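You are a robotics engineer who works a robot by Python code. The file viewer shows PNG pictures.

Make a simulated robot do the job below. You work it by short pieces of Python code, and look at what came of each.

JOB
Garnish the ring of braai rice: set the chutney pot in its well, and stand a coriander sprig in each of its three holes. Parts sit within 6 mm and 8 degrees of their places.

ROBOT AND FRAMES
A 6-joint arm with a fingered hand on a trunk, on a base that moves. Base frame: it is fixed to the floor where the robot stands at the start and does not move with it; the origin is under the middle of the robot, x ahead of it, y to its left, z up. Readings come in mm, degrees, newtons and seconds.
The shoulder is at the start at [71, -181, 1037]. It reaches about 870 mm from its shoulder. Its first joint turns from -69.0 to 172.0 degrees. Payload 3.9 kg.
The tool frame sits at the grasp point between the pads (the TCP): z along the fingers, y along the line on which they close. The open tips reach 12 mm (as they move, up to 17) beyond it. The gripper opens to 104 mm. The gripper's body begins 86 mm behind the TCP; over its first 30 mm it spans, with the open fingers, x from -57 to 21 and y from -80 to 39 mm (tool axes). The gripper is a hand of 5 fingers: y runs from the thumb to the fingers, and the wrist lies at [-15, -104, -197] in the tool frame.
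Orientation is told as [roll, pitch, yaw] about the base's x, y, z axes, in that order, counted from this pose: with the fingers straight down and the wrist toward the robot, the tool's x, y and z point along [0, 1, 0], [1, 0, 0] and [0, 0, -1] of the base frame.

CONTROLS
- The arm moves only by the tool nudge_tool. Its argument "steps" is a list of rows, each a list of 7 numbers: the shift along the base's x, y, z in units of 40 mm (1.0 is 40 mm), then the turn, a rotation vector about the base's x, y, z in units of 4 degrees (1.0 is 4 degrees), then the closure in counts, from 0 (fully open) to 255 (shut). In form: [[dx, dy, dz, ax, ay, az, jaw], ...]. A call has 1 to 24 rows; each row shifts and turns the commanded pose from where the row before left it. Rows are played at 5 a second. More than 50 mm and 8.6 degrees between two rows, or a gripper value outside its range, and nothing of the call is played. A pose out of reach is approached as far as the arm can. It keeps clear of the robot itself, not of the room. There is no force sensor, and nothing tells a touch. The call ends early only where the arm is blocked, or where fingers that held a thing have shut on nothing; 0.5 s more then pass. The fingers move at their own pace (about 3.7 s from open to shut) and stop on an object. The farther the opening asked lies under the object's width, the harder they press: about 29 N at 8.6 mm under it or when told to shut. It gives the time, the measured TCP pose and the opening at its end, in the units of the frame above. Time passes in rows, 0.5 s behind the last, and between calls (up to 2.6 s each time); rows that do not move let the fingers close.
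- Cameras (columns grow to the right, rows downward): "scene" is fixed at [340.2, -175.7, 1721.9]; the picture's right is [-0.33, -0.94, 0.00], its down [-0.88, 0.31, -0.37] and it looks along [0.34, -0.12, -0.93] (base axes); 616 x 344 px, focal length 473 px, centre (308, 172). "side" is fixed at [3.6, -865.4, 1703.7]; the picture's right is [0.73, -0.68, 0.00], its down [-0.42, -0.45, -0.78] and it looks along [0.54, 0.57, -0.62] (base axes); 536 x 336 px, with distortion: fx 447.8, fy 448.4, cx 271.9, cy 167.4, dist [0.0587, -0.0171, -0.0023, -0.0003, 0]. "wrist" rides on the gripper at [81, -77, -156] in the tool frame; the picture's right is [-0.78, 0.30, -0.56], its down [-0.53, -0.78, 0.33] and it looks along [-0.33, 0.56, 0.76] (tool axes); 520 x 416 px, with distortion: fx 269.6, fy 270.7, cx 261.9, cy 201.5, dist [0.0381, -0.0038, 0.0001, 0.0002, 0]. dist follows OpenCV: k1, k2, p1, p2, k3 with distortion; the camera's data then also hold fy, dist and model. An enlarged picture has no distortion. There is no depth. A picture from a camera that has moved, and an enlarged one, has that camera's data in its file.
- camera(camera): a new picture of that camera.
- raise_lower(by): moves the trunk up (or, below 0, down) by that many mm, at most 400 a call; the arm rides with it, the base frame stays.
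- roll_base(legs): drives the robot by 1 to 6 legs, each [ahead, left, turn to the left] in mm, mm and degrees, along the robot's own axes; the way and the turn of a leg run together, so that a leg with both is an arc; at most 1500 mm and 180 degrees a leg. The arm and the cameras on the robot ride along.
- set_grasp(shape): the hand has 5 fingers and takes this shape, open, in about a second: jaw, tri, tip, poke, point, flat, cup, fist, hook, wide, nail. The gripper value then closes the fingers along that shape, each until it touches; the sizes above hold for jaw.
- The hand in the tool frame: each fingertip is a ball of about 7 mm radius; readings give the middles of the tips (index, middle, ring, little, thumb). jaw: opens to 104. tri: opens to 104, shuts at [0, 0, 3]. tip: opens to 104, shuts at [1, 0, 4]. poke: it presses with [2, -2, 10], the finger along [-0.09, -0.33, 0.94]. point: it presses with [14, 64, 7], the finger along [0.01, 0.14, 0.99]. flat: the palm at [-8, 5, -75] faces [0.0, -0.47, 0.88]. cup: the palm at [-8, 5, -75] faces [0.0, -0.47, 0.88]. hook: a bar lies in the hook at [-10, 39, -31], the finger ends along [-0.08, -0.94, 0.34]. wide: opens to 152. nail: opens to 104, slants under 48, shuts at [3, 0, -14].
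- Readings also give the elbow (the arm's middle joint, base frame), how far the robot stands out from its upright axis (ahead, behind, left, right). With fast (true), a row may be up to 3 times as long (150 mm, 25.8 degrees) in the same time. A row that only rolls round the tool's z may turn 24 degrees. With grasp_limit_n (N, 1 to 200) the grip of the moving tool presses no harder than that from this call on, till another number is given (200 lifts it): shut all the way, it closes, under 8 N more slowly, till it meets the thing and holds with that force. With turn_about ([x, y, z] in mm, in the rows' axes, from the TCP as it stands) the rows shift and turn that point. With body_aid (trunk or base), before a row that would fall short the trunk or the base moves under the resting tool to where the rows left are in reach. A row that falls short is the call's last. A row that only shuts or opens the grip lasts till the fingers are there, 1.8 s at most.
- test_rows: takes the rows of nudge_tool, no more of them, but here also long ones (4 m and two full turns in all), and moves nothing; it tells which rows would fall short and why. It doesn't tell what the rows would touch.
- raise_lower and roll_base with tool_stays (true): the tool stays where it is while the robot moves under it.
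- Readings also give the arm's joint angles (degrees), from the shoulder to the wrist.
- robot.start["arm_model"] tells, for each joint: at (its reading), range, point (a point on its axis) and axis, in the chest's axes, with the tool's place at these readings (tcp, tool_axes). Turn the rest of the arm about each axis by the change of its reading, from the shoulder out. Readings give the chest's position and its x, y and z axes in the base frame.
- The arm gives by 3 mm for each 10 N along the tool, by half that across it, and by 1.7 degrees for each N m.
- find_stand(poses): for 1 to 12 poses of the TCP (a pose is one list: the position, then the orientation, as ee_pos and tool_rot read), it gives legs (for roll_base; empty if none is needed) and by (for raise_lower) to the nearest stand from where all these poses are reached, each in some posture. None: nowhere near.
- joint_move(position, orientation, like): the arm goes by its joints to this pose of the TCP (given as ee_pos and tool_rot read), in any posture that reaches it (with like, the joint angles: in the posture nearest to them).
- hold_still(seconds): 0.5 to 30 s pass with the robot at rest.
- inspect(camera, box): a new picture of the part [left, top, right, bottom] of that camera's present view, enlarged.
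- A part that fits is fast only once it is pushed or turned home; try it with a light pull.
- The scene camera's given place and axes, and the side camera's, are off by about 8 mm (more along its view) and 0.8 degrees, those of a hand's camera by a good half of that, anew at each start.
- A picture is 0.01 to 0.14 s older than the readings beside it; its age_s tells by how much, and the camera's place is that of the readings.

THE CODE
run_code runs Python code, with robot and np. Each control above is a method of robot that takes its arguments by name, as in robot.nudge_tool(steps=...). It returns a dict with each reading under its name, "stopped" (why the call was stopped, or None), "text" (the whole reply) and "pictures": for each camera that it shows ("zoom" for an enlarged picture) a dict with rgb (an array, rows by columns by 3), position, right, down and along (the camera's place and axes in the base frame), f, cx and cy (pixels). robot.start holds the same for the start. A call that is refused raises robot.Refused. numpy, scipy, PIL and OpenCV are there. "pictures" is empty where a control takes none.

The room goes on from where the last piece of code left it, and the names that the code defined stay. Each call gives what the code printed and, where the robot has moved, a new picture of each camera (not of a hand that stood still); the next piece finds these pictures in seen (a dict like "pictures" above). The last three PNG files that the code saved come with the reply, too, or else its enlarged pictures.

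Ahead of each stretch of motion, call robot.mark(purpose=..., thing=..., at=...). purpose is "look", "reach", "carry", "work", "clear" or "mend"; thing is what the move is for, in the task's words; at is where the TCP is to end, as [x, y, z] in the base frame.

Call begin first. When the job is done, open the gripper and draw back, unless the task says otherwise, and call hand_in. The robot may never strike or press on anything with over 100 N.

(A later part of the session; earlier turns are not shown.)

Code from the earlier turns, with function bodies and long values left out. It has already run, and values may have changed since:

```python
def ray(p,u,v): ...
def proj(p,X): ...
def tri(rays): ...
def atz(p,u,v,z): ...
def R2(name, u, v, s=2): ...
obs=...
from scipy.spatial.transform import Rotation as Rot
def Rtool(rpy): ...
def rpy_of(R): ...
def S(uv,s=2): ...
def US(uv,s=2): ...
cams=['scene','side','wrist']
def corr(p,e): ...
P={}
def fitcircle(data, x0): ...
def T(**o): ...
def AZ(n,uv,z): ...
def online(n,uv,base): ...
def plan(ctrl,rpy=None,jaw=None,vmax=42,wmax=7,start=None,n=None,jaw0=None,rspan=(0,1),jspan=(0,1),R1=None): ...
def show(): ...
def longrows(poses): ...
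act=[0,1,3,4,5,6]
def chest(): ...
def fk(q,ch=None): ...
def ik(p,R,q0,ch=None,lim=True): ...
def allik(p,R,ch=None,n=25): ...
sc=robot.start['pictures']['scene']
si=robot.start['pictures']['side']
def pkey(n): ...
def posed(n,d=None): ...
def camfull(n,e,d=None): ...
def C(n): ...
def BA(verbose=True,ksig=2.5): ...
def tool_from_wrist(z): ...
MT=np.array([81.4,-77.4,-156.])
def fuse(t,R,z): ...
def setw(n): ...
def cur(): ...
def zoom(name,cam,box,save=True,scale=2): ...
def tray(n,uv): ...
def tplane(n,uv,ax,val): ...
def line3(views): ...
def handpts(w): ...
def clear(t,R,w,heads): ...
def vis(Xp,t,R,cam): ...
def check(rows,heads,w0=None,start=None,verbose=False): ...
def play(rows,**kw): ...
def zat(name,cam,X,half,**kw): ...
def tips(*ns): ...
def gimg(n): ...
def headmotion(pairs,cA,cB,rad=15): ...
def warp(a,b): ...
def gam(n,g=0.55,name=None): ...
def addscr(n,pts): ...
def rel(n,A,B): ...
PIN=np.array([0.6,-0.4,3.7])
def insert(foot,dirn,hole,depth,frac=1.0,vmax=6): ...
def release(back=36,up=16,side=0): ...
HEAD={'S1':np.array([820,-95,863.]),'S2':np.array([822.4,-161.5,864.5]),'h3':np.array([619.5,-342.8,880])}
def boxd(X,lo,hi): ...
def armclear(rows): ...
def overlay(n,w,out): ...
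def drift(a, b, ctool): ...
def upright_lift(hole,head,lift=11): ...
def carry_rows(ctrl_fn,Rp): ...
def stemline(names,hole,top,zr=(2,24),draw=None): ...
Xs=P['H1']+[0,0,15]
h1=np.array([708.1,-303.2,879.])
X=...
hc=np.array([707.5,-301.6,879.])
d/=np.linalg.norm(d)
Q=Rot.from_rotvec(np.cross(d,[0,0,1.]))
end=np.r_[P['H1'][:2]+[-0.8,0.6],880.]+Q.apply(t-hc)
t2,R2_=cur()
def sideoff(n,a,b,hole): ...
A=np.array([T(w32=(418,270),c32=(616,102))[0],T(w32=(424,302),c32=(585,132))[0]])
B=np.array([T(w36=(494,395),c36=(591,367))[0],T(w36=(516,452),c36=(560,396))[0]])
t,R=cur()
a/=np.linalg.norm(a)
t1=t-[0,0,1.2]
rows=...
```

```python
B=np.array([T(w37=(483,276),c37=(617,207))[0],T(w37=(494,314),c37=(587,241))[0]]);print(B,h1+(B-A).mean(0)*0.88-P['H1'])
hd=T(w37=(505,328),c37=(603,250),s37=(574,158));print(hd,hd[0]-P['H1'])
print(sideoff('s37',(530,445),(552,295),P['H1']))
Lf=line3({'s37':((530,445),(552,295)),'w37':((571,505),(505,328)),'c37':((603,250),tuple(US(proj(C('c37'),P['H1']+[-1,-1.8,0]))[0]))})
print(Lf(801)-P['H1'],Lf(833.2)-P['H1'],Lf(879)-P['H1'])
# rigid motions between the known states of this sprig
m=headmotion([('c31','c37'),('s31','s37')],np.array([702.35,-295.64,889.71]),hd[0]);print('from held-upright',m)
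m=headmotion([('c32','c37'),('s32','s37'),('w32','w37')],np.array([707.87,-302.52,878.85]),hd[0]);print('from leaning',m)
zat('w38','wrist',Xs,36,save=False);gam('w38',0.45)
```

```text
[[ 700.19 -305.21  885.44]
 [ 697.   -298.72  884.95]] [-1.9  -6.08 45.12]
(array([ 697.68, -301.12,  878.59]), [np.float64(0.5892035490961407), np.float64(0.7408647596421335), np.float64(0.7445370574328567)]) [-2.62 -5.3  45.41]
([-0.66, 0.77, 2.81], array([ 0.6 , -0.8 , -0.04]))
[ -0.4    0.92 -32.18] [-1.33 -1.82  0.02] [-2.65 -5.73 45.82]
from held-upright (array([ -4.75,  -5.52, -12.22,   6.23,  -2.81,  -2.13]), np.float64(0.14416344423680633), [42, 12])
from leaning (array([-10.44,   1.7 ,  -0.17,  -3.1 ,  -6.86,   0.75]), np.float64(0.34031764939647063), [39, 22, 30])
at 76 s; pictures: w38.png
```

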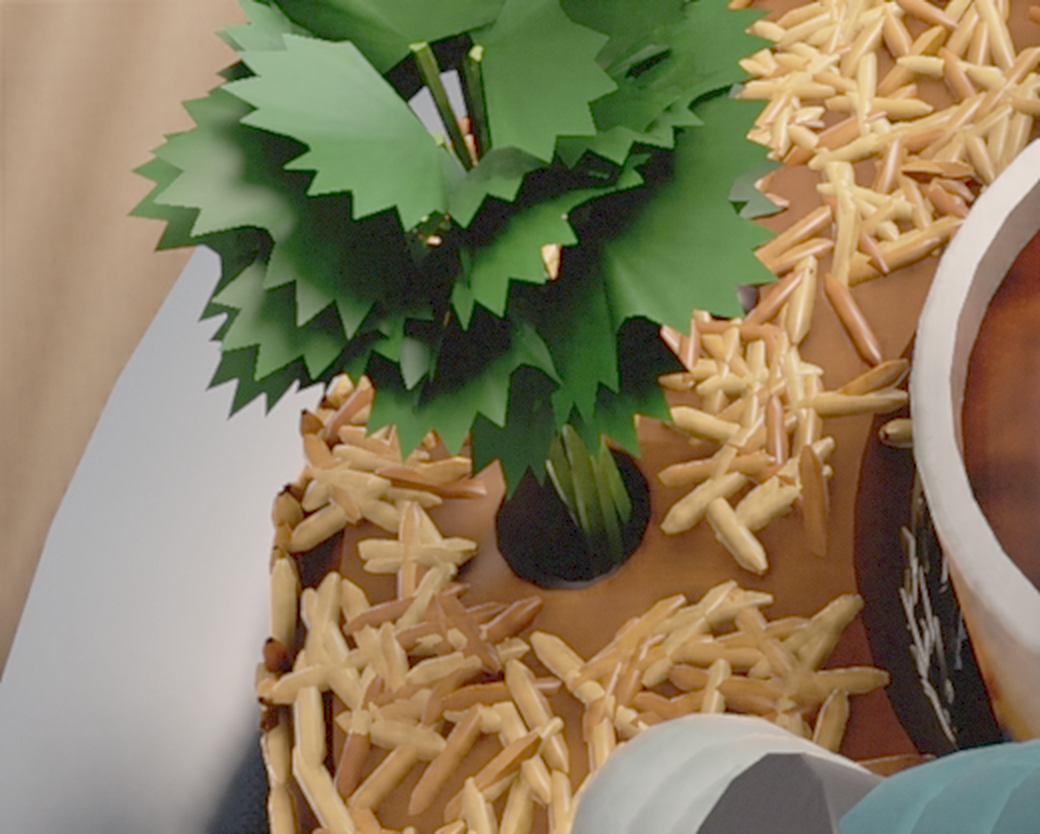

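```python
HEAD['h1']=hd[0].copy();HEAD['S1']=np.array([819.2,-95.2,863.3])
o,d=ray(C('shelf_si'),*S((735,417)));bw=o+d*(890-o[0])/d[0];o,d=ray(C('shelf_si'),*S((635,378)));print('bracket',bw,o+d*(bw[1]-o[1])/d[1])
def vis2(Xp,t,R,cam,extra=()):
    h=handpts(43);X=t+h[:,:3]@R.T;r=h[:,3];X=np.vstack([X,t+R@PIN,*extra]);r=np.r_[r,21,[21]*len(extra)]
    o={'scene':sc['position'],'side':si['position'],'wrist':t+R@MT}[cam];d=o-Xp;L=np.linalg.norm(d);d/=L
    s=np.clip((X-Xp)@d,0,L-40);return round(float((np.linalg.norm(X-Xp-s[:,None]*d,axis=1)-r).min()))
for th in(28,35,45,55):
    for nm,pin in(('S1',HEAD['S1']),('H2',P['H2']+[0,0,87])):
        for ps in(-30,-45,-60,-75,-90):
            R=Rtool([th,0,ps]);t=pin-R@PIN;q,e=ik(t,R,[64,4,0,61,-10,-54,17-ps])
            c=clear(t-[0,0,41*(nm=='H2')],R,56,{k:HEAD[k] for k in('h1','h3')})
            print(th,nm,ps,np.round(q[act]),round(e),{k:v for k,v in c.items() if v<20},[vis2(pin-[0,0,78],t,R,k,[HEAD['h3']]) for k in cams],np.round(t+R@MT))
```

```text
bracket [ 890.    -99.87 1066.29] [ 794.59  -99.87 1129.15]
28 S1 -30 [ 80. -11.  48.  -9. -69.  47.] 0 {} [-21, 39, -2] [ 751.  -60. 1042.]
28 S1 -45 [ 79. -14.  45. -24. -70.  65.] 0 {} [-36, 33, -2] [ 762.  -43. 1042.]
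28 S1 -60 [ 82. -17.  36. -36. -72.  84.] 0 {} [-16, 29, -2] [ 778.  -30. 1042.]
28 S1 -75 [ 92. -19.  14. -44. -73. 108.] 0 {} [-10, 36, -2] [ 796.  -22. 1042.]
28 S1 -90 [ 98. -20.   2. -47. -77. 126.] 23 {} [-8, 39, -2] [ 816.  -18. 1042.]
28 H2 -30 [  57.   12.  113.   14. -111.   46.] 0 {'pot': 17} [-4, 28, -2] [ 546. -211. 1099.]
28 H2 -45 [  58.    2.  112.   -7. -112.   48.] 0 {'pot': 17} [-6, 21, -2] [ 558. -194. 1099.]
28 H2 -60 [  59.   -6.  108.  -27. -110.   53.] 0 {'pot': 17} [-11, 19, -2] [ 573. -181. 1099.]
28 H2 -75 [  60.  -11.  102.  -42. -108.   62.] 0 {'pot': 17} [-16, 28, -2] [ 592. -173. 1099.]
28 H2 -90 [  62.  -14.   95.  -54. -109.   74.] 0 {'pot': 17} [-10, 34, -2] [ 611. -169. 1099.]
35 S1 -30 [ 76.  -9.  54.  -4. -68.  48.] 0 {} [-2, 32, -2] [ 740.  -79. 1040.]
35 S1 -45 [ 74. -14.  54. -21. -67.  66.] 0 {} [-20, 26, -2] [ 747.  -59. 1040.]
35 S1 -60 [ 76. -17.  47. -36. -69.  85.] 0 {} [-16, 22, -2] [ 759.  -41. 1040.]
35 S1 -75 [ 81. -19.  33. -47. -73. 106.] 0 {} [-11, 30, -2] [ 775.  -27. 1040.]
35 S1 -90 [ 96. -20.   2. -51. -73. 132.] 7 {} [-9, 38, -2] [ 794.  -18. 1040.]
35 H2 -30 [  53.   18.  117.   24. -105.   54.] 0 {'pot': 17, 'h3': 16} [-3, 17, -2] [ 536. -230. 1097.]
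35 H2 -45 [  54.    6.  117.    0. -108.   56.] 0 {'pot': 17} [-2, 15, -2] [ 543. -210. 1097.]
35 H2 -60 [  55.   -4.  113.  -22. -106.   58.] 0 {'pot': 17} [-2, 10, -2] [ 554. -192. 1097.]
35 H2 -75 [  56.  -11.  108.  -40. -103.   65.] 0 {'pot': 17} [-4, 22, -2] [ 571. -178. 1097.]
35 H2 -90 [  58.  -16.  100.  -54. -103.   77.] 0 {'pot': 17} [-11, 31, -2] [ 590. -169. 1097.]
45 S1 -30 [ 71.  -7.  62.   4. -64.  50.] 0 {} [-4, 11, -5] [ 725. -105. 1033.]
45 S1 -45 [ 68. -13.  62. -16. -62.  68.] 0 {} [-12, 12, -5] [ 725.  -80. 1033.]
45 S1 -60 [ 69. -17.  57. -35. -63.  87.] 0 {} [-15, 9, -5] [ 732.  -56. 1033.]
45 S1 -75 [ 72. -20.  46. -51. -67. 108.] 0 {} [-10, 20, -5] [ 745.  -35. 1033.]
45 S1 -90 [ 82. -21.  25. -60. -73. 131.] 0 {} [-11, 32, -5] [ 763.  -18. 1033.]
45 H2 -30 [ 46.  26. 120.  35. -92.  65.] 0 {'pot': 17, 'h3': 8} [-2, -6, -5] [ 520. -256. 1090.]
45 H2 -45 [ 47.  12. 122.  10. -99.  66.] 0 {'pot': 17} [0, -2, -5] [ 521. -231. 1090.]
45 H2 -60 [  49.   -1.  120.  -15. -100.   66.] 0 {'pot': 17} [3, -4, -5] [ 528. -207. 1090.]
45 H2 -75 [ 50. -12. 114. -37. -96.  70.] 0 {'pot': 17} [3, 16, -5] [ 541. -186. 1090.]
45 H2 -90 [ 52. -18. 106. -55. -94.  81.] 0 {'pot': 17} [3, 25, -5] [ 559. -169. 1090.]
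55 S1 -30 [ 66.  -5.  67.  12. -58.  52.] 0 {} [-7, -12, -6] [ 710. -130. 1021.]
55 S1 -45 [ 63. -12.  68. -11. -55.  70.] 0 {} [-7, -6, -6] [ 705. -100. 1021.]
55 S1 -60 [ 63. -17.  63. -35. -54.  91.] 0 {} [0, -6, -6] [ 708.  -71. 1021.]
55 S1 -75 [ 65. -20.  53. -55. -58. 114.] 0 {} [-8, 14, -6] [ 718.  -43. 1021.]
55 S1 -90 [ 73. -22.  36. -68. -68. 136.] 0 {} [-11, 26, -6] [ 735.  -18. 1021.]
55 H2 -30 [ 39.  34. 122.  42. -77.  73.] 0 {'pot': 17, 'h3': 1} [-2, -14, -6] [ 506. -281. 1078.]
55 H2 -45 [ 40.  18. 126.  17. -87.  77.] 0 {'pot': 17} [1, -12, -6] [ 501. -251. 1078.]
55 H2 -60 [ 42.   1. 124. -10. -91.  74.] 0 {'pot': 17} [3, -7, -6] [ 503. -222. 1078.]
55 H2 -75 [ 44. -12. 119. -35. -86.  76.] 0 {'pot': 17} [3, 11, -6] [ 513. -194. 1078.]
55 H2 -90 [ 45. -20. 111. -55. -83.  87.] 0 {'pot': 17} [3, 21, -6] [ 531. -169. 1078.]
at 76 s; pictures: none, as the robot has not moved
```

```python
PINH=np.array([0.1,-0.7,3.2])
Rg=Rtool([48,0,-68]);G=HEAD['S1']-Rg@PINH;t,R=cur();a=np.cross([0,0,1.],Rg[:,1])
rows=plan([t+[0,70,5],G-a*95+[0,0,22],G],R1=Rg,jaw=118,vmax=26,rspan=(0,0.5))
wv=check(rows,HEAD,verbose=True);av=armclear(rows);r=robot.test_rows(steps=rows);print(r['text'])
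if 'would fall short' not in r['text'] and min(wv.values())>=4 and min(av.values())>5:
    robot.mark(purpose='reach',thing='coriander sprig',at=[float(x) for x in G])
    play(rows);X=cur()[0]
    zat('w40','wrist',X,75,save=False);gam('w40',0.6);zat('c40','scene',X,29,save=False);gam('c40',0.7);zat('s40','side',X,28,save=False);gam('s40',0.7)
    tips('w40');print(US(proj(C('w40'),HEAD['S1'])))
```

```text
[ 658.58 -274.85  901.35] [  45.   -3. -104.] 58 [ 57. -13.  86. -62. -92. 101.] {}
[ 659.79 -262.64  901.81] [  45.   -3. -100.] 58 [ 56. -15.  88. -60. -91.  98.] {}
[ 664.39 -243.22  901.64] [ 45.  -2. -95.] 58 [ 55. -17.  90. -58. -88.  94.] {}
[ 673.   -221.91  900.3 ] [ 46.  -1. -88.] 58 [ 54. -18.  92. -55. -85.  90.] {}
[ 684.34 -202.    898.  ] [ 47.  -1. -81.] 58 [ 53. -19.  93. -50. -82.  86.] {}
[ 697.77 -183.53  894.98] [ 47.  -0. -75.] 58 [ 53. -19.  93. -44. -80.  82.] {}
[ 712.86 -166.49  891.41] [ 48.   0. -68.] 57 [ 54. -18.  92. -38. -77.  79.] {}
[ 729.29 -150.85  887.39] [ 48.   0. -68.] 57 [ 55. -19.  87. -40. -75.  81.] {}
[ 746.84 -136.58  883.03] [ 48.   0. -68.] 57 [ 57. -20.  81. -41. -72.  85.] {}
[ 765.36 -123.67  878.38] [ 48.   0. -68.] 56 [ 60. -20.  75. -42. -70.  88.] {}
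[ 784.72 -112.16  873.51] [ 48.   0. -68.] 56 [ 63. -20.  67. -43. -67.  92.] {}
[ 802.1  -103.35  869.15] [ 48.   0. -68.] 56 [ 65. -19.  61. -44. -64.  96.] {'S1': 12}
[813.04 -98.48 866.4 ] [ 48.   0. -68.] 56 [ 67. -19.  56. -45. -63.  98.] {'S1': 9}
[817.2  -96.76 865.37] [ 48.   0. -68.] 56 [ 68. -19.  54. -45. -62.  99.] {'S1': 7}
14 rows {'pot': 39, 'ring': 47, 'rack': 44, 'wall': 50, 'S1': 7, 'h3': 22, 'h1': 18, 'O1': 57, 'O2': 158} q [ 53. -20.  54. -62. -92.  79.   0.] [ 68. -13.  93. -38. -62. 101.   0.]
{'ltable': -5, 'table': 86, 'box': -3, 'shelf': 71}
would fall short: row 6, 8, 9, 10 (row 6: the arm would meet the robot's body; short by 23.0 mm and 7.0 degrees; another posture of the arm reaches the last pose; with body_aid the robot looks for a place from which the rows are in reach)
fingertips at the last pose, as now bent (base frame): [[834.0, -129.0, 863.0], [779.0, -109.0, 891.0], [762.0, -112.0, 885.0], [750.0, -115.0, 880.0], [806.0, -62.0, 864.0]]
at 76 s; pictures: scene, wrist, side
```

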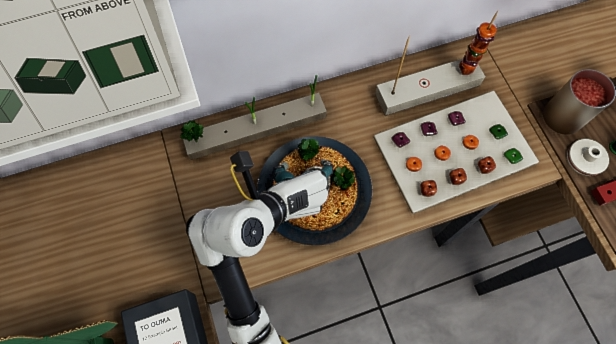

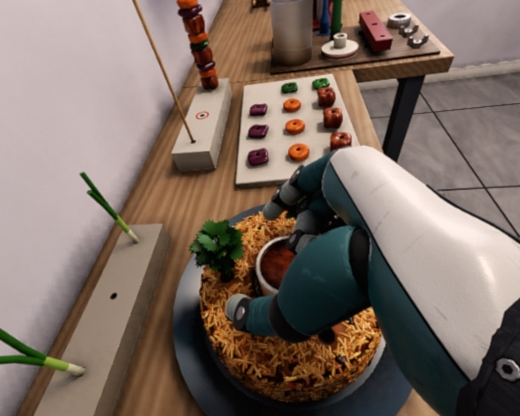

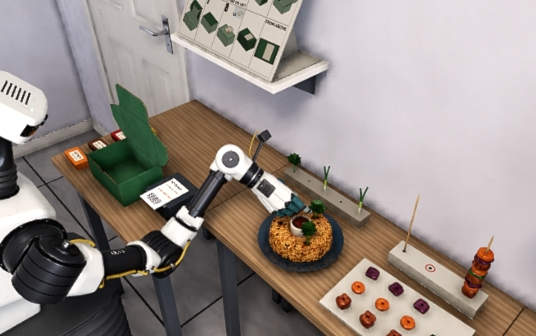

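```python
Rg=Rtool([43,0,-48]);G=HEAD['S1']-Rg@PINH;t,R=cur();a=np.cross([0,0,1.],Rg[:,1])
rows=plan([t+[15,40,32],G-a*70+[0,0,40],G],R1=Rg,jaw=118,vmax=24,wmax=7.5,rspan=(0,0.55))
wv=check(rows,HEAD,verbose=True);av=armclear(rows);r=robot.test_rows(steps=rows);print(r['text'])
if 'would fall short' not in r['text'] and min(wv.values())>=4 and min(av.values())>10:
    robot.mark(purpose='reach',thing='coriander sprig',at=[float(x) for x in G])
    play(rows);X=cur()[0]
    zat('w40','wrist',X,75,save=False);gam('w40',0.6);zat('c40','scene',X,29,save=False);gam('c40',0.7);zat('s40','side',X,28,save=False);gam('s40',0.7)
    tips('w40');print(US(proj(C('w40'),HEAD['S1'])))
```

```text
[ 659.58 -276.72  903.08] [  45.   -3. -104.] 58 [ 57. -13.  86. -61. -93. 100.] {}
[ 663.34 -269.14  907.47] [  44.   -3. -100.] 58 [ 57. -13.  87. -59. -91.  97.] {}
[ 671.08 -256.52  912.01] [ 44.  -3. -94.] 58 [ 57. -14.  89. -55. -90.  92.] {}
[ 681.36 -242.09  914.5 ] [ 44.  -2. -86.] 58 [ 57. -14.  91. -50. -88.  86.] {}
[ 692.37 -228.    915.05] [ 43.  -2. -79.] 58 [ 58. -14.  92. -44. -86.  81.] {}
[ 703.79 -214.24  914.21] [ 43.  -1. -72.] 58 [ 58. -13.  92. -37. -85.  76.] {}
[ 715.47 -200.81  912.31] [ 43.  -1. -64.] 58 [ 59. -11.  92. -30. -84.  71.] {}
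[ 727.3  -187.67  909.55] [ 43.  -1. -57.] 57 [ 60. -10.  91. -22. -83.  67.] {}
[ 739.24 -174.8   906.04] [ 43.  -0. -50.] 57 [ 61.  -8.  89. -14. -82.  63.] {}
[ 751.24 -162.19  901.84] [ 43.   0. -48.] 57 [ 62.  -9.  85. -13. -80.  62.] {}
[ 763.26 -149.85  897.  ] [ 43.   0. -48.] 57 [ 63. -10.  82. -15. -77.  63.] {}
[ 775.29 -137.79  891.5 ] [ 43.   0. -48.] 57 [ 64. -11.  77. -16. -74.  65.] {}
[ 787.29 -126.02  885.34] [ 43.   0. -48.] 56 [ 66. -12.  73. -18. -72.  66.] {}
[ 799.21 -114.59  878.44] [ 43.   0. -48.] 56 [ 67. -13.  68. -19. -68.  68.] {}
[ 809.45 -105.02  871.78] [ 43.   0. -48.] 56 [ 68. -13.  64. -20. -66.  69.] {'S1': 11}
[815.68 -99.32 867.32] [ 43.   0. -48.] 56 [ 69. -14.  61. -21. -64.  70.] {'S1': 8}
[817.99 -97.23 865.57] [ 43.   0. -48.] 56 [ 69. -14.  60. -21. -63.  71.] {'S1': 7}
17 rows {'pot': 41, 'ring': 57, 'rack': 44, 'wall': 39, 'S1': 7, 'h3': 23, 'h1': 15, 'O1': 36, 'O2': 131} q [ 57. -14.  60. -61. -93.  62.   0.] [ 69.  -8.  92. -13. -63. 100.   0.]
{'ltable': 23, 'table': 88, 'box': 28, 'shelf': 49}
every row is in reach
fingertips at the last pose, as now bent (base frame): [[845.0, -122.0, 863.0], [788.0, -120.0, 895.0], [772.0, -129.0, 890.0], [762.0, -137.0, 886.0], [795.0, -68.0, 863.0]]
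{'stopped': None, 'clock': 79.3, 'ee_pos': [818.1, -97.6, 866.6], 'tool_rot': [42.8, -0.3, -48.0], 'opening': 57.0, 'fingertips': [[0.0, 34.8, 4.1], [-7.7, -2.8, -46.5], [-24.2, -7.2, -56.7], [-35.7, -8.1, -62.1], [0.4, -35.6, 3.3]], 'joint angles': [69.4, -14.4, 0.0, 60.1, -21.7, -63.5, 70.8], 'elbow': [353.2, -102.0, 883.7], 'chest position': [35.9, -0.4, 1045.1]}
cmd [818.76 -96.55 866.09] [ 42.94  -0.23 -48.07] fused [818.3  -97.57 866.72] [ 42.75  -0.33 -48.04]
w40 index [578.5  205.52] thumb [405.6  706.28]
[[503.17 438.67]]
at 79 s; pictures: scene, wrist, side, w40.png, c40.png, s40.png
```

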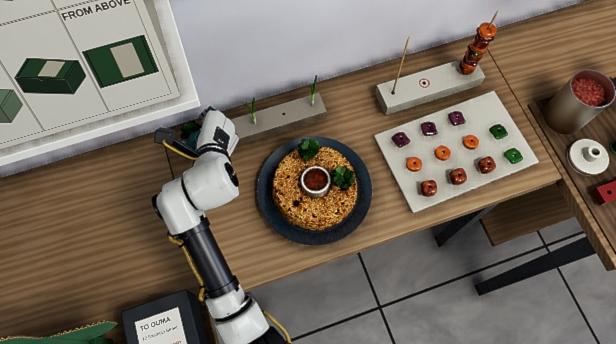

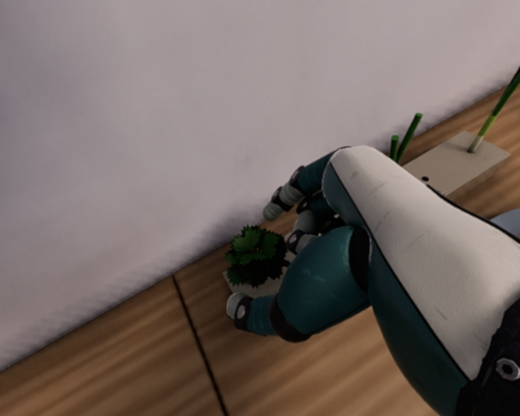

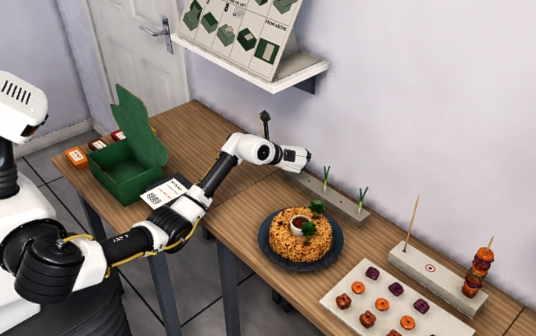

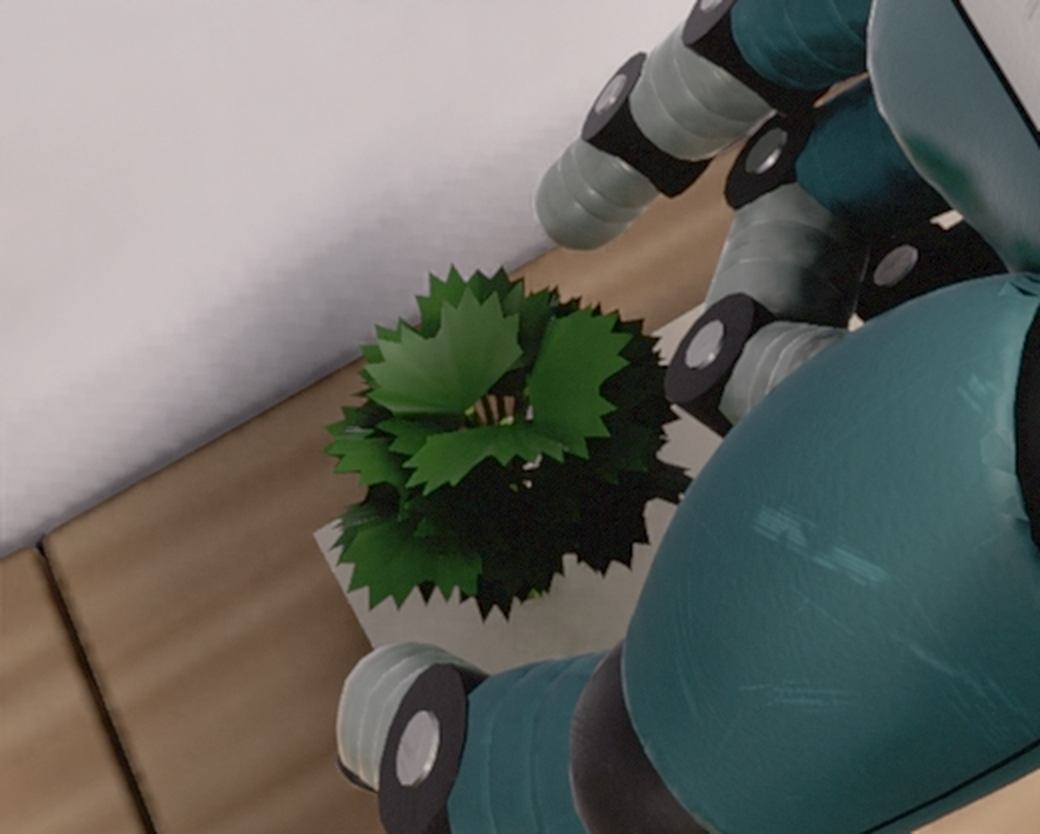

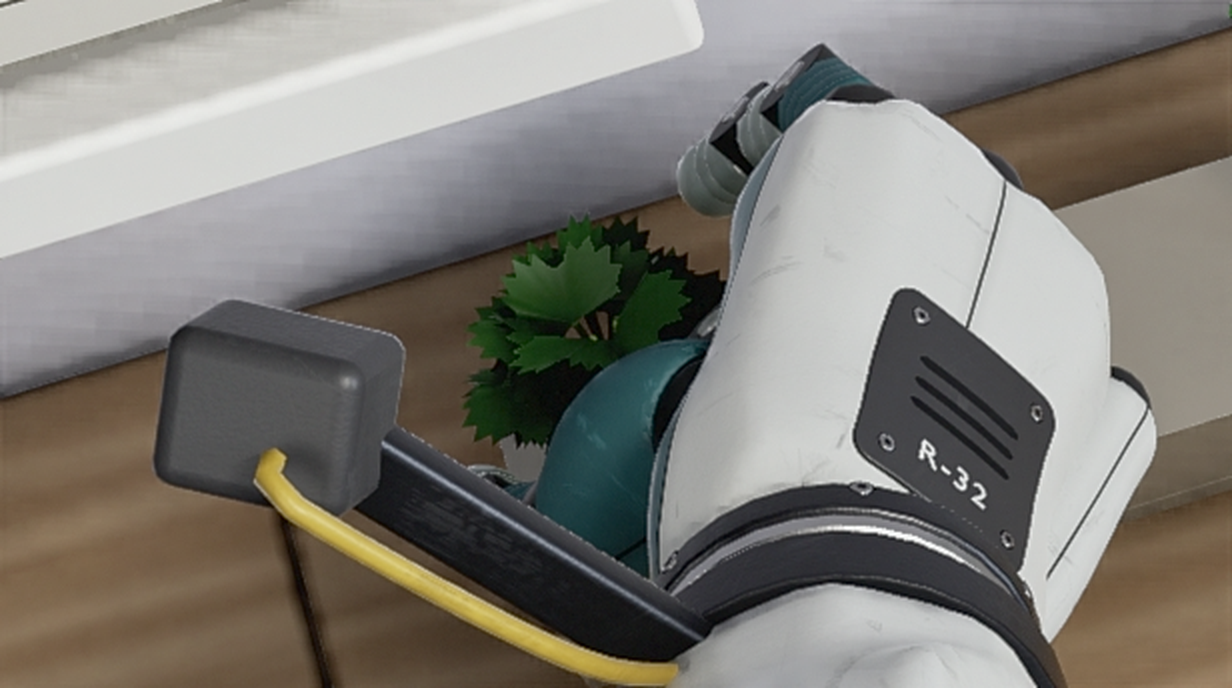

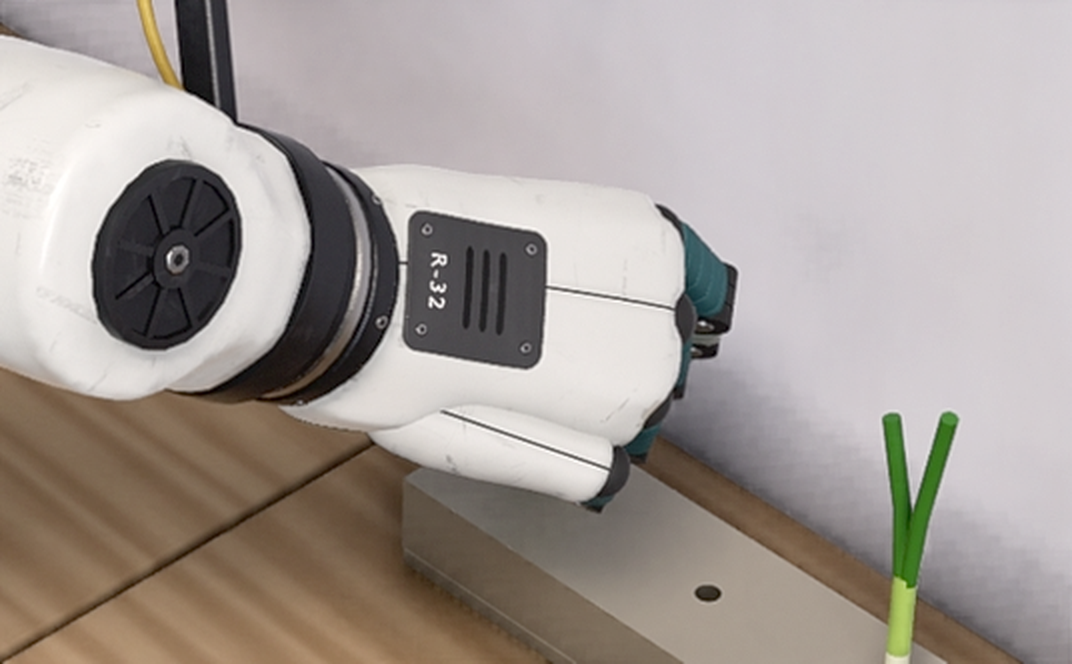

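```python
play([[0,0,-0.8/40,0,0,0,128],[0,0,0,0,0,0,255],[0,0,0,0,0,0,255]],grasp_limit_n=1.5)
zat('w41','wrist',X,75,save=False);gam('w41',0.6);zat('c41','scene',X,29,save=False);gam('c41',0.7)
print(drift('w40','w41',PINH))
```

```text
{'stopped': None, 'clock': 81.0, 'ee_pos': [817.6, -95.7, 864.3], 'tool_rot': [42.8, -0.3, -48.0], 'opening': 40.8, 'fingertips': [[-0.1, 26.8, 4.1], [-9.4, -4.1, -48.7], [-24.4, -7.2, -56.6], [-35.4, -7.6, -63.5], [-0.5, -31.5, 2.6]], 'joint angles': [69.4, -14.4, 0.0, 59.9, -21.8, -63.1, 70.9], 'elbow': [354.2, -98.3, 884.1], 'chest position': [35.8, -0.4, 1045.1]}
cmd [818.76 -96.55 865.29] [ 42.94  -0.23 -48.07] fused [818.19 -96.74 864.88] [ 42.77  -0.34 -48.02]
[-0.48 -0.5 ]
at 81 s; pictures: scene, wrist, side, w41.png, c41.png
```

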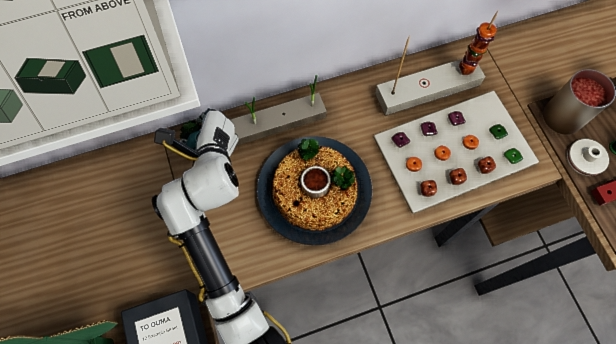

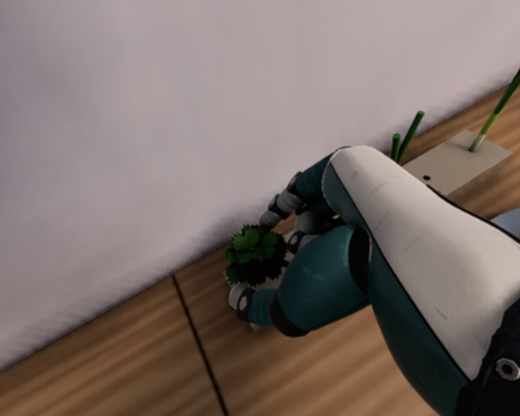

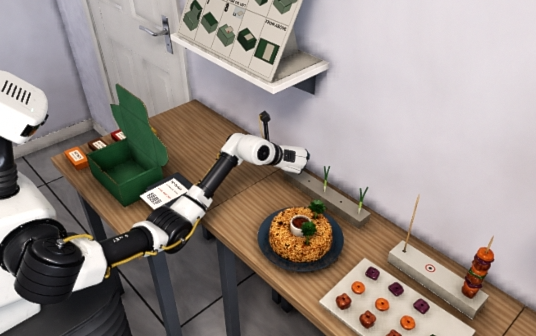

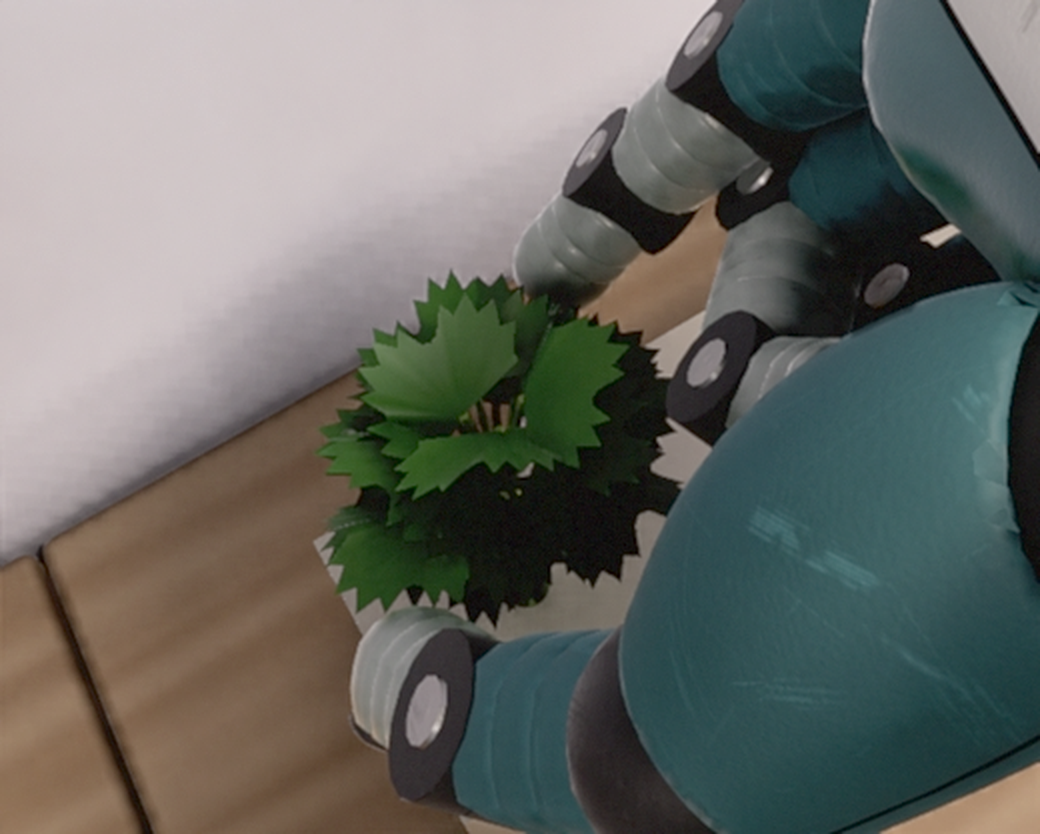

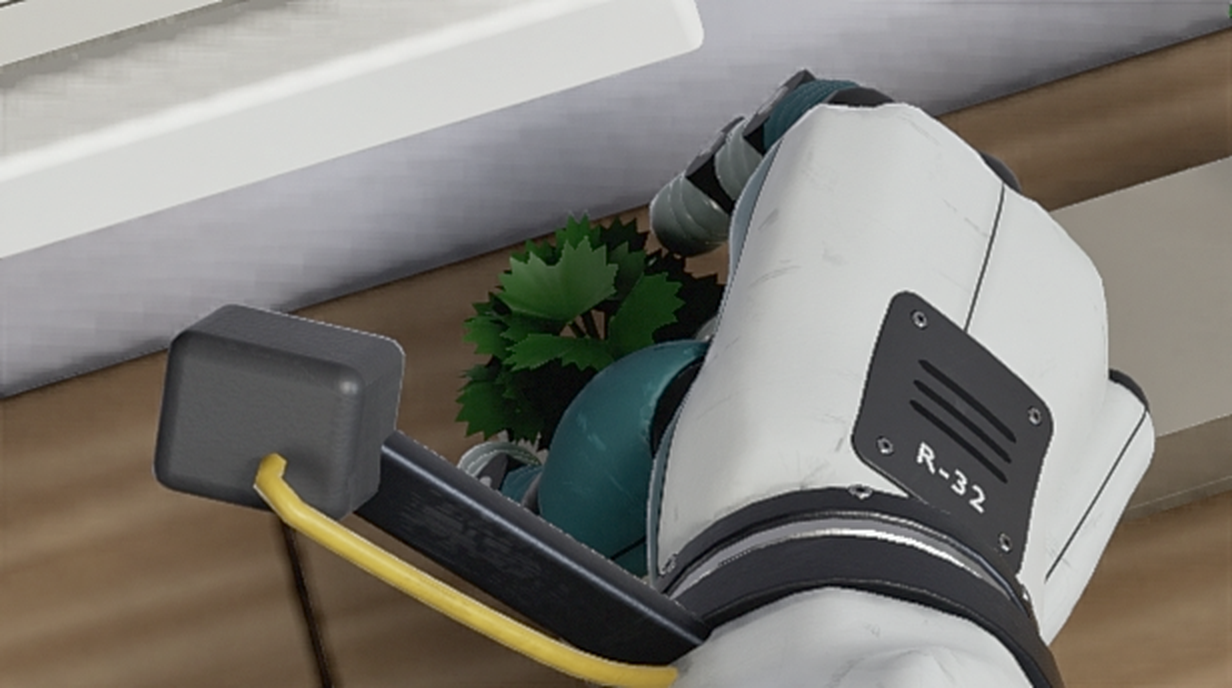

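```python
t,R=cur();hs=HEAD['S1']+[0.3,1.1,0];ct=R.T@(hs-t)
r0=upright_lift(P['S1'],hs,12);Ru=Rot.from_rotvec(np.radians(4*np.sum(r0,0)[3:6])).as_matrix()@R
Rp=Rot.from_euler('z',-26,degrees=True).as_matrix()@Ru;tp=P['H2']+[0,0,88]-Rp@ct;print(rpy_of(Ru),rpy_of(Rp),ct)
ctrl=lambda t1:[t1+[0,0,30],t1+[-35,-35,40],[665,-215,940],tp+[0,0,20],tp]
t0=t+40*np.sum(r0,0)[:3]+[0,0,19];trial=r0+[[0,0,19/40,0,0,0,255]]+plan(ctrl(t0),R1=Rp,vmax=22,rspan=(0.35,0.95),start=(t0,Ru))+[[0,0,-42/40,0,0,0,255]]
wv=check(trial,{k:HEAD[k] for k in('h1','h3')},w0=200);av=armclear(trial);r=robot.test_rows(steps=trial[:24]);print(len(trial),r['text'])
if 'would fall short' not in r['text'] and min(av.values())>10:
    robot.mark(purpose='carry',thing='coriander sprig',at=[float(x) for x in tp-[0,0,42]])
    play(r0)
    zat('w42','wrist',cur()[0],75,save=False);dr=drift('w41','w42',ct);print('drift',dr)
    if np.linalg.norm(dr)<2:
        t,R=cur();up=[[0,0,4/40,0,0,0,255],[0,0,7/40,0,0,0,255],[0,0,8/40,0,0,0,255]];t1=t+[0,0,19]
        r2=plan(ctrl(t1),R1=Rp,vmax=22,rspan=(0.35,0.95),start=(t1,R));rows=up+[[*(np.array(r2[0][:6])+r2[1][:6]).tolist(),255]]+r2[2:]
        play(rows);X=cur()[0]
        zat('w43','wrist',X,75,save=False);gam('w43',0.7);zat('c43','scene',X-[0,0,30],29,save=False);gam('c43',0.7);zat('s43','side',X-[0,0,45],28,save=False);gam('s43',0.7)
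        print('drift',drift('w41','w43',ct))
    else: gam('w42',0.6)
```

```text
[ 39.85   1.67 -48.05] [ 39.85   1.67 -74.05] [ 0.94 -1.09  3.02]
22 rows {'pot': 15, 'ring': 34, 'rack': 54, 'wall': -9, 'h1': 35, 'h3': 20, 'O1': 19, 'O2': 124} q [  47.  -14.   55.  -36. -102.   62.    0.] [ 76. -10. 112. -16. -64.  71.   0.]
{'ltable': 34, 'table': 93, 'box': 30, 'shelf': 11}
22 every row is in reach
fingertips at the last pose, as now bent (base frame): [[623.0, -274.0, 877.0], [575.0, -256.0, 913.0], [557.0, -258.0, 909.0], [545.0, -261.0, 907.0], [606.0, -218.0, 880.0]]
{'stopped': None, 'clock': 82.2, 'ee_pos': [822.7, -96.7, 877.8], 'tool_rot': [40.1, 1.9, -47.9], 'opening': 40.5, 'fingertips': [[-0.1, 26.8, 4.1], [-9.4, -3.1, -50.1], [-24.8, -7.4, -58.5], [-35.4, -7.6, -63.5], [-0.5, -31.5, 2.6]], 'joint angles': [74.0, -13.9, 0.0, 55.4, -20.5, -66.8, 71.0], 'elbow': [365.1, -102.8, 904.3], 'chest position': [35.9, -0.4, 1045.1]}
cmd [822.86 -96.01 877.51] [ 40.02   1.78 -48.11] fused [822.75 -96.59 876.82] [ 40.11   1.93 -48.  ]
drift [ 0.01 -0.02]
{'stopped': None, 'clock': 86.3, 'ee_pos': [613.0, -249.6, 923.2], 'tool_rot': [40.1, 1.5, -74.0], 'opening': 42.6, 'fingertips': [[-0.1, 26.8, 4.1], [-9.4, -3.1, -50.1], [-24.8, -7.4, -58.5], [-35.4, -7.6, -63.5], [-0.5, -31.5, 2.6]], 'joint angles': [53.8, -11.1, 0.0, 111.4, -37.0, -101.7, 67.4], 'elbow': [302.8, -116.5, 808.6], 'chest position': [35.0, -0.7, 1045.1]}
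cmd [ 612.86 -247.46  923.48] [ 39.76   1.52 -74.16] fused [ 612.46 -249.64  923.06] [ 40.03   1.42 -74.07]
drift [0.22 0.11]
at 86 s; pictures: scene, wrist, side, w43.png, c43.png, s43.png
```

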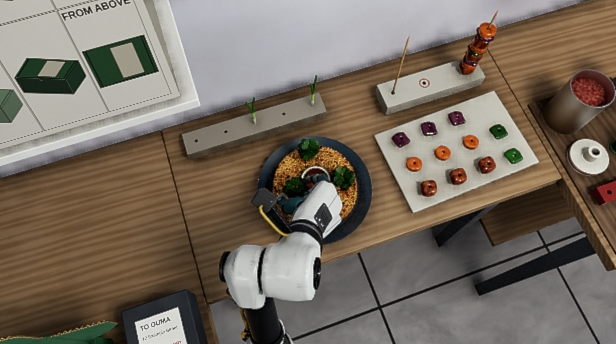

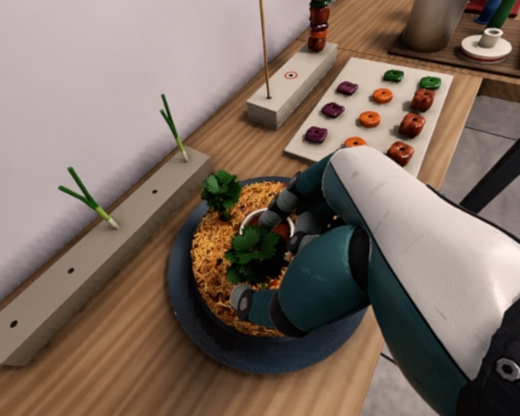

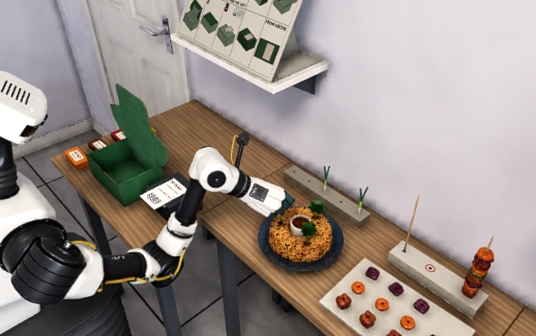

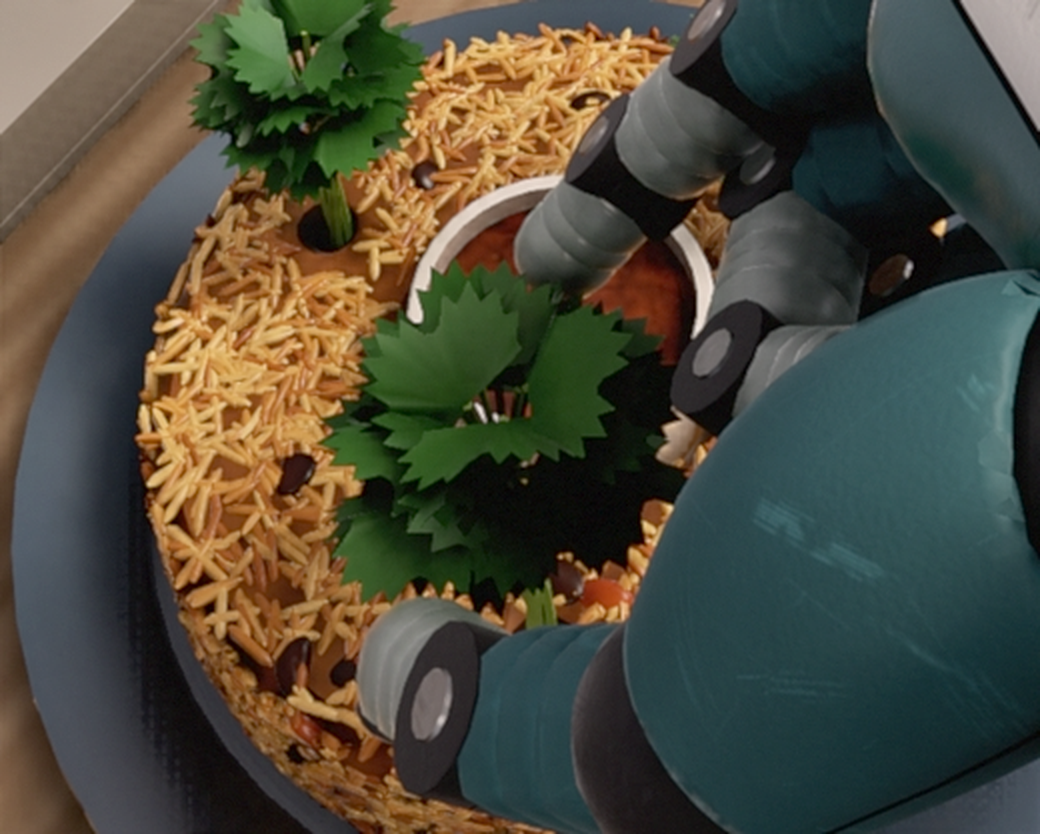

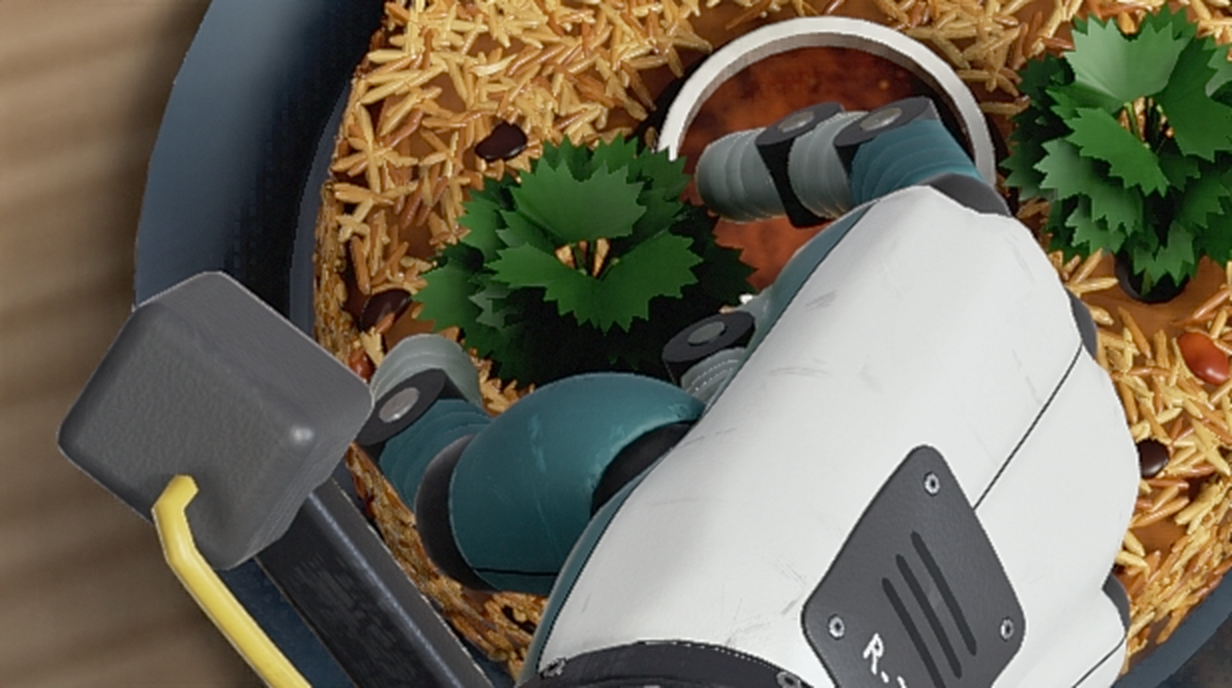

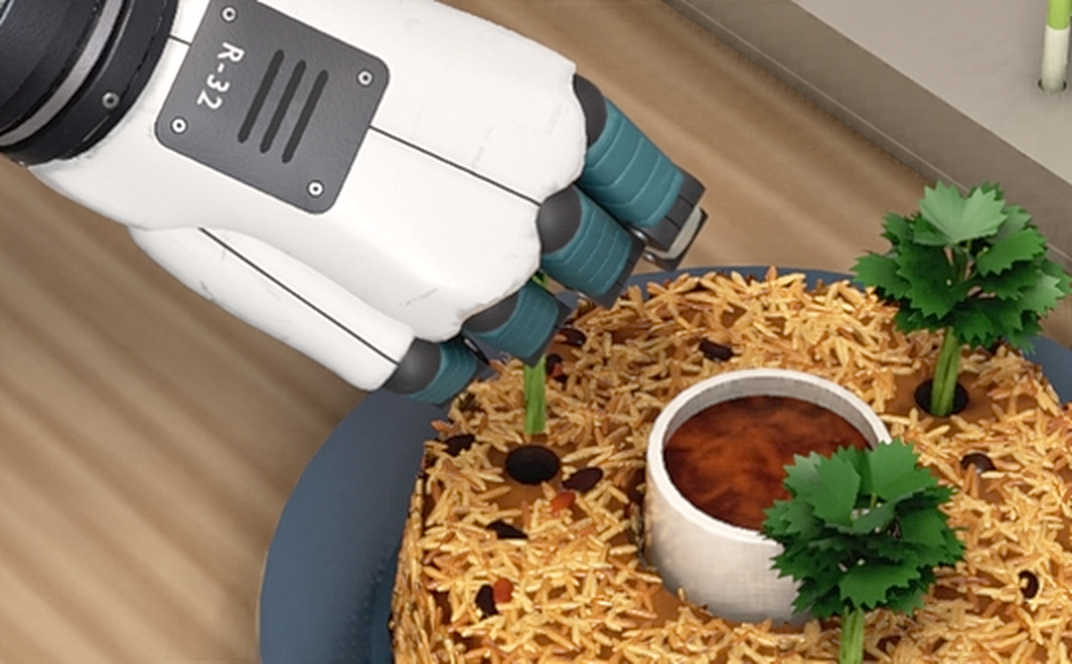

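```python
addscr('s43',[(365,77),(315,188),(179,125),(229,13)]);addscr('c43',[(932,483),(1008,628),None,(836,626)]);obs['H1']['w43']=(327,229);obs['H2']['s43']=(532,465);BA(False)
t,R=posed('w43');hd3=t+R@ct;print(t,hd3,T(w43=(502,445),c43=(585,275)),P['H2'])
o,d1=ray(C('w43'),*S((540,607)));_,d2=ray(C('w43'),*S((502,445)));N=np.cross(d1,d2)
o2,d=ray(C('s43'),*S((534,428)));foot=o2+d*((o-o2)@N)/(d@N);print(foot,np.linalg.norm(hd3-foot),[AZ('s43',(534,428),z) for z in(841,843,845)])
```

```text
[ 612.59 -249.42  923.27] [ 614.84 -247.59  921.59] (array([ 614.42, -246.63,  920.5 ]), [np.float64(0.6471717886874406), np.float64(0.6471717886871184)]) [ 615.11 -246.31  832.66]
[ 614.46 -247.4   845.68] 75.90628145017173 [array([ 617.78, -244.05,  841.  ]), array([ 616.36, -245.48,  843.  ]), array([ 614.94, -246.91,  845.  ])]
at 86 s; pictures: none, as the robot has not moved
```

```python
t,R=cur();d=np.array([0.3,0.6,-42.3])
rows=plan([t+d*[1,1,0.1],t+d*[1,1,0.2],t+d],vmax=6.5);wv=check(rows,{k:HEAD[k] for k in('h1','h3')},w0=100);av=armclear(rows)
play(rows)
zat('w44','wrist',cur()[0],75,save=False);gam('w44',0.6);zat('c44','scene',X-[0,0,30],29,save=False);gam('c44',0.7);zat('s44','side',X-[0,0,45],28,save=False);gam('s44',0.7)
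print('drift',drift('w43','w44',ct));t,R=cur();print(t+R@ct-P['H2'])
```

```text
10 rows {'pot': 15, 'ring': 35, 'rack': 180, 'wall': 253, 'h1': 47, 'h3': 27, 'O1': 194, 'O2': 186} q [  47.  -10.  111.  -36. -102.   68.    0.] [ 53. -10. 112. -35. -96.  71.   0.]
{'ltable': 34, 'table': 121, 'box': 75, 'shelf': 118}
{'stopped': None, 'clock': 88.5, 'ee_pos': [611.5, -247.9, 880.9], 'tool_rot': [39.9, 1.7, -74.1], 'opening': 43.7, 'fingertips': [[-0.1, 26.8, 4.1], [-9.4, -3.1, -50.1], [-24.8, -7.4, -58.5], [-35.4, -7.6, -63.5], [-0.5, -31.5, 2.6]], 'joint angles': [47.2, -11.6, 0.0, 111.8, -36.6, -96.1, 69.9], 'elbow': [276.4, -113.8, 784.9], 'chest position': [34.9, -0.7, 1045.1]}
cmd [ 613.16 -246.86  881.18] [ 39.76   1.52 -74.16] fused [ 611.43 -247.78  880.85] [ 39.9    1.6  -74.09]
drift [ 0.07 -0.04]
[-1.43  0.35 46.51]
at 89 s; pictures: scene, wrist, side, w44.png, c44.png, s44.png
```

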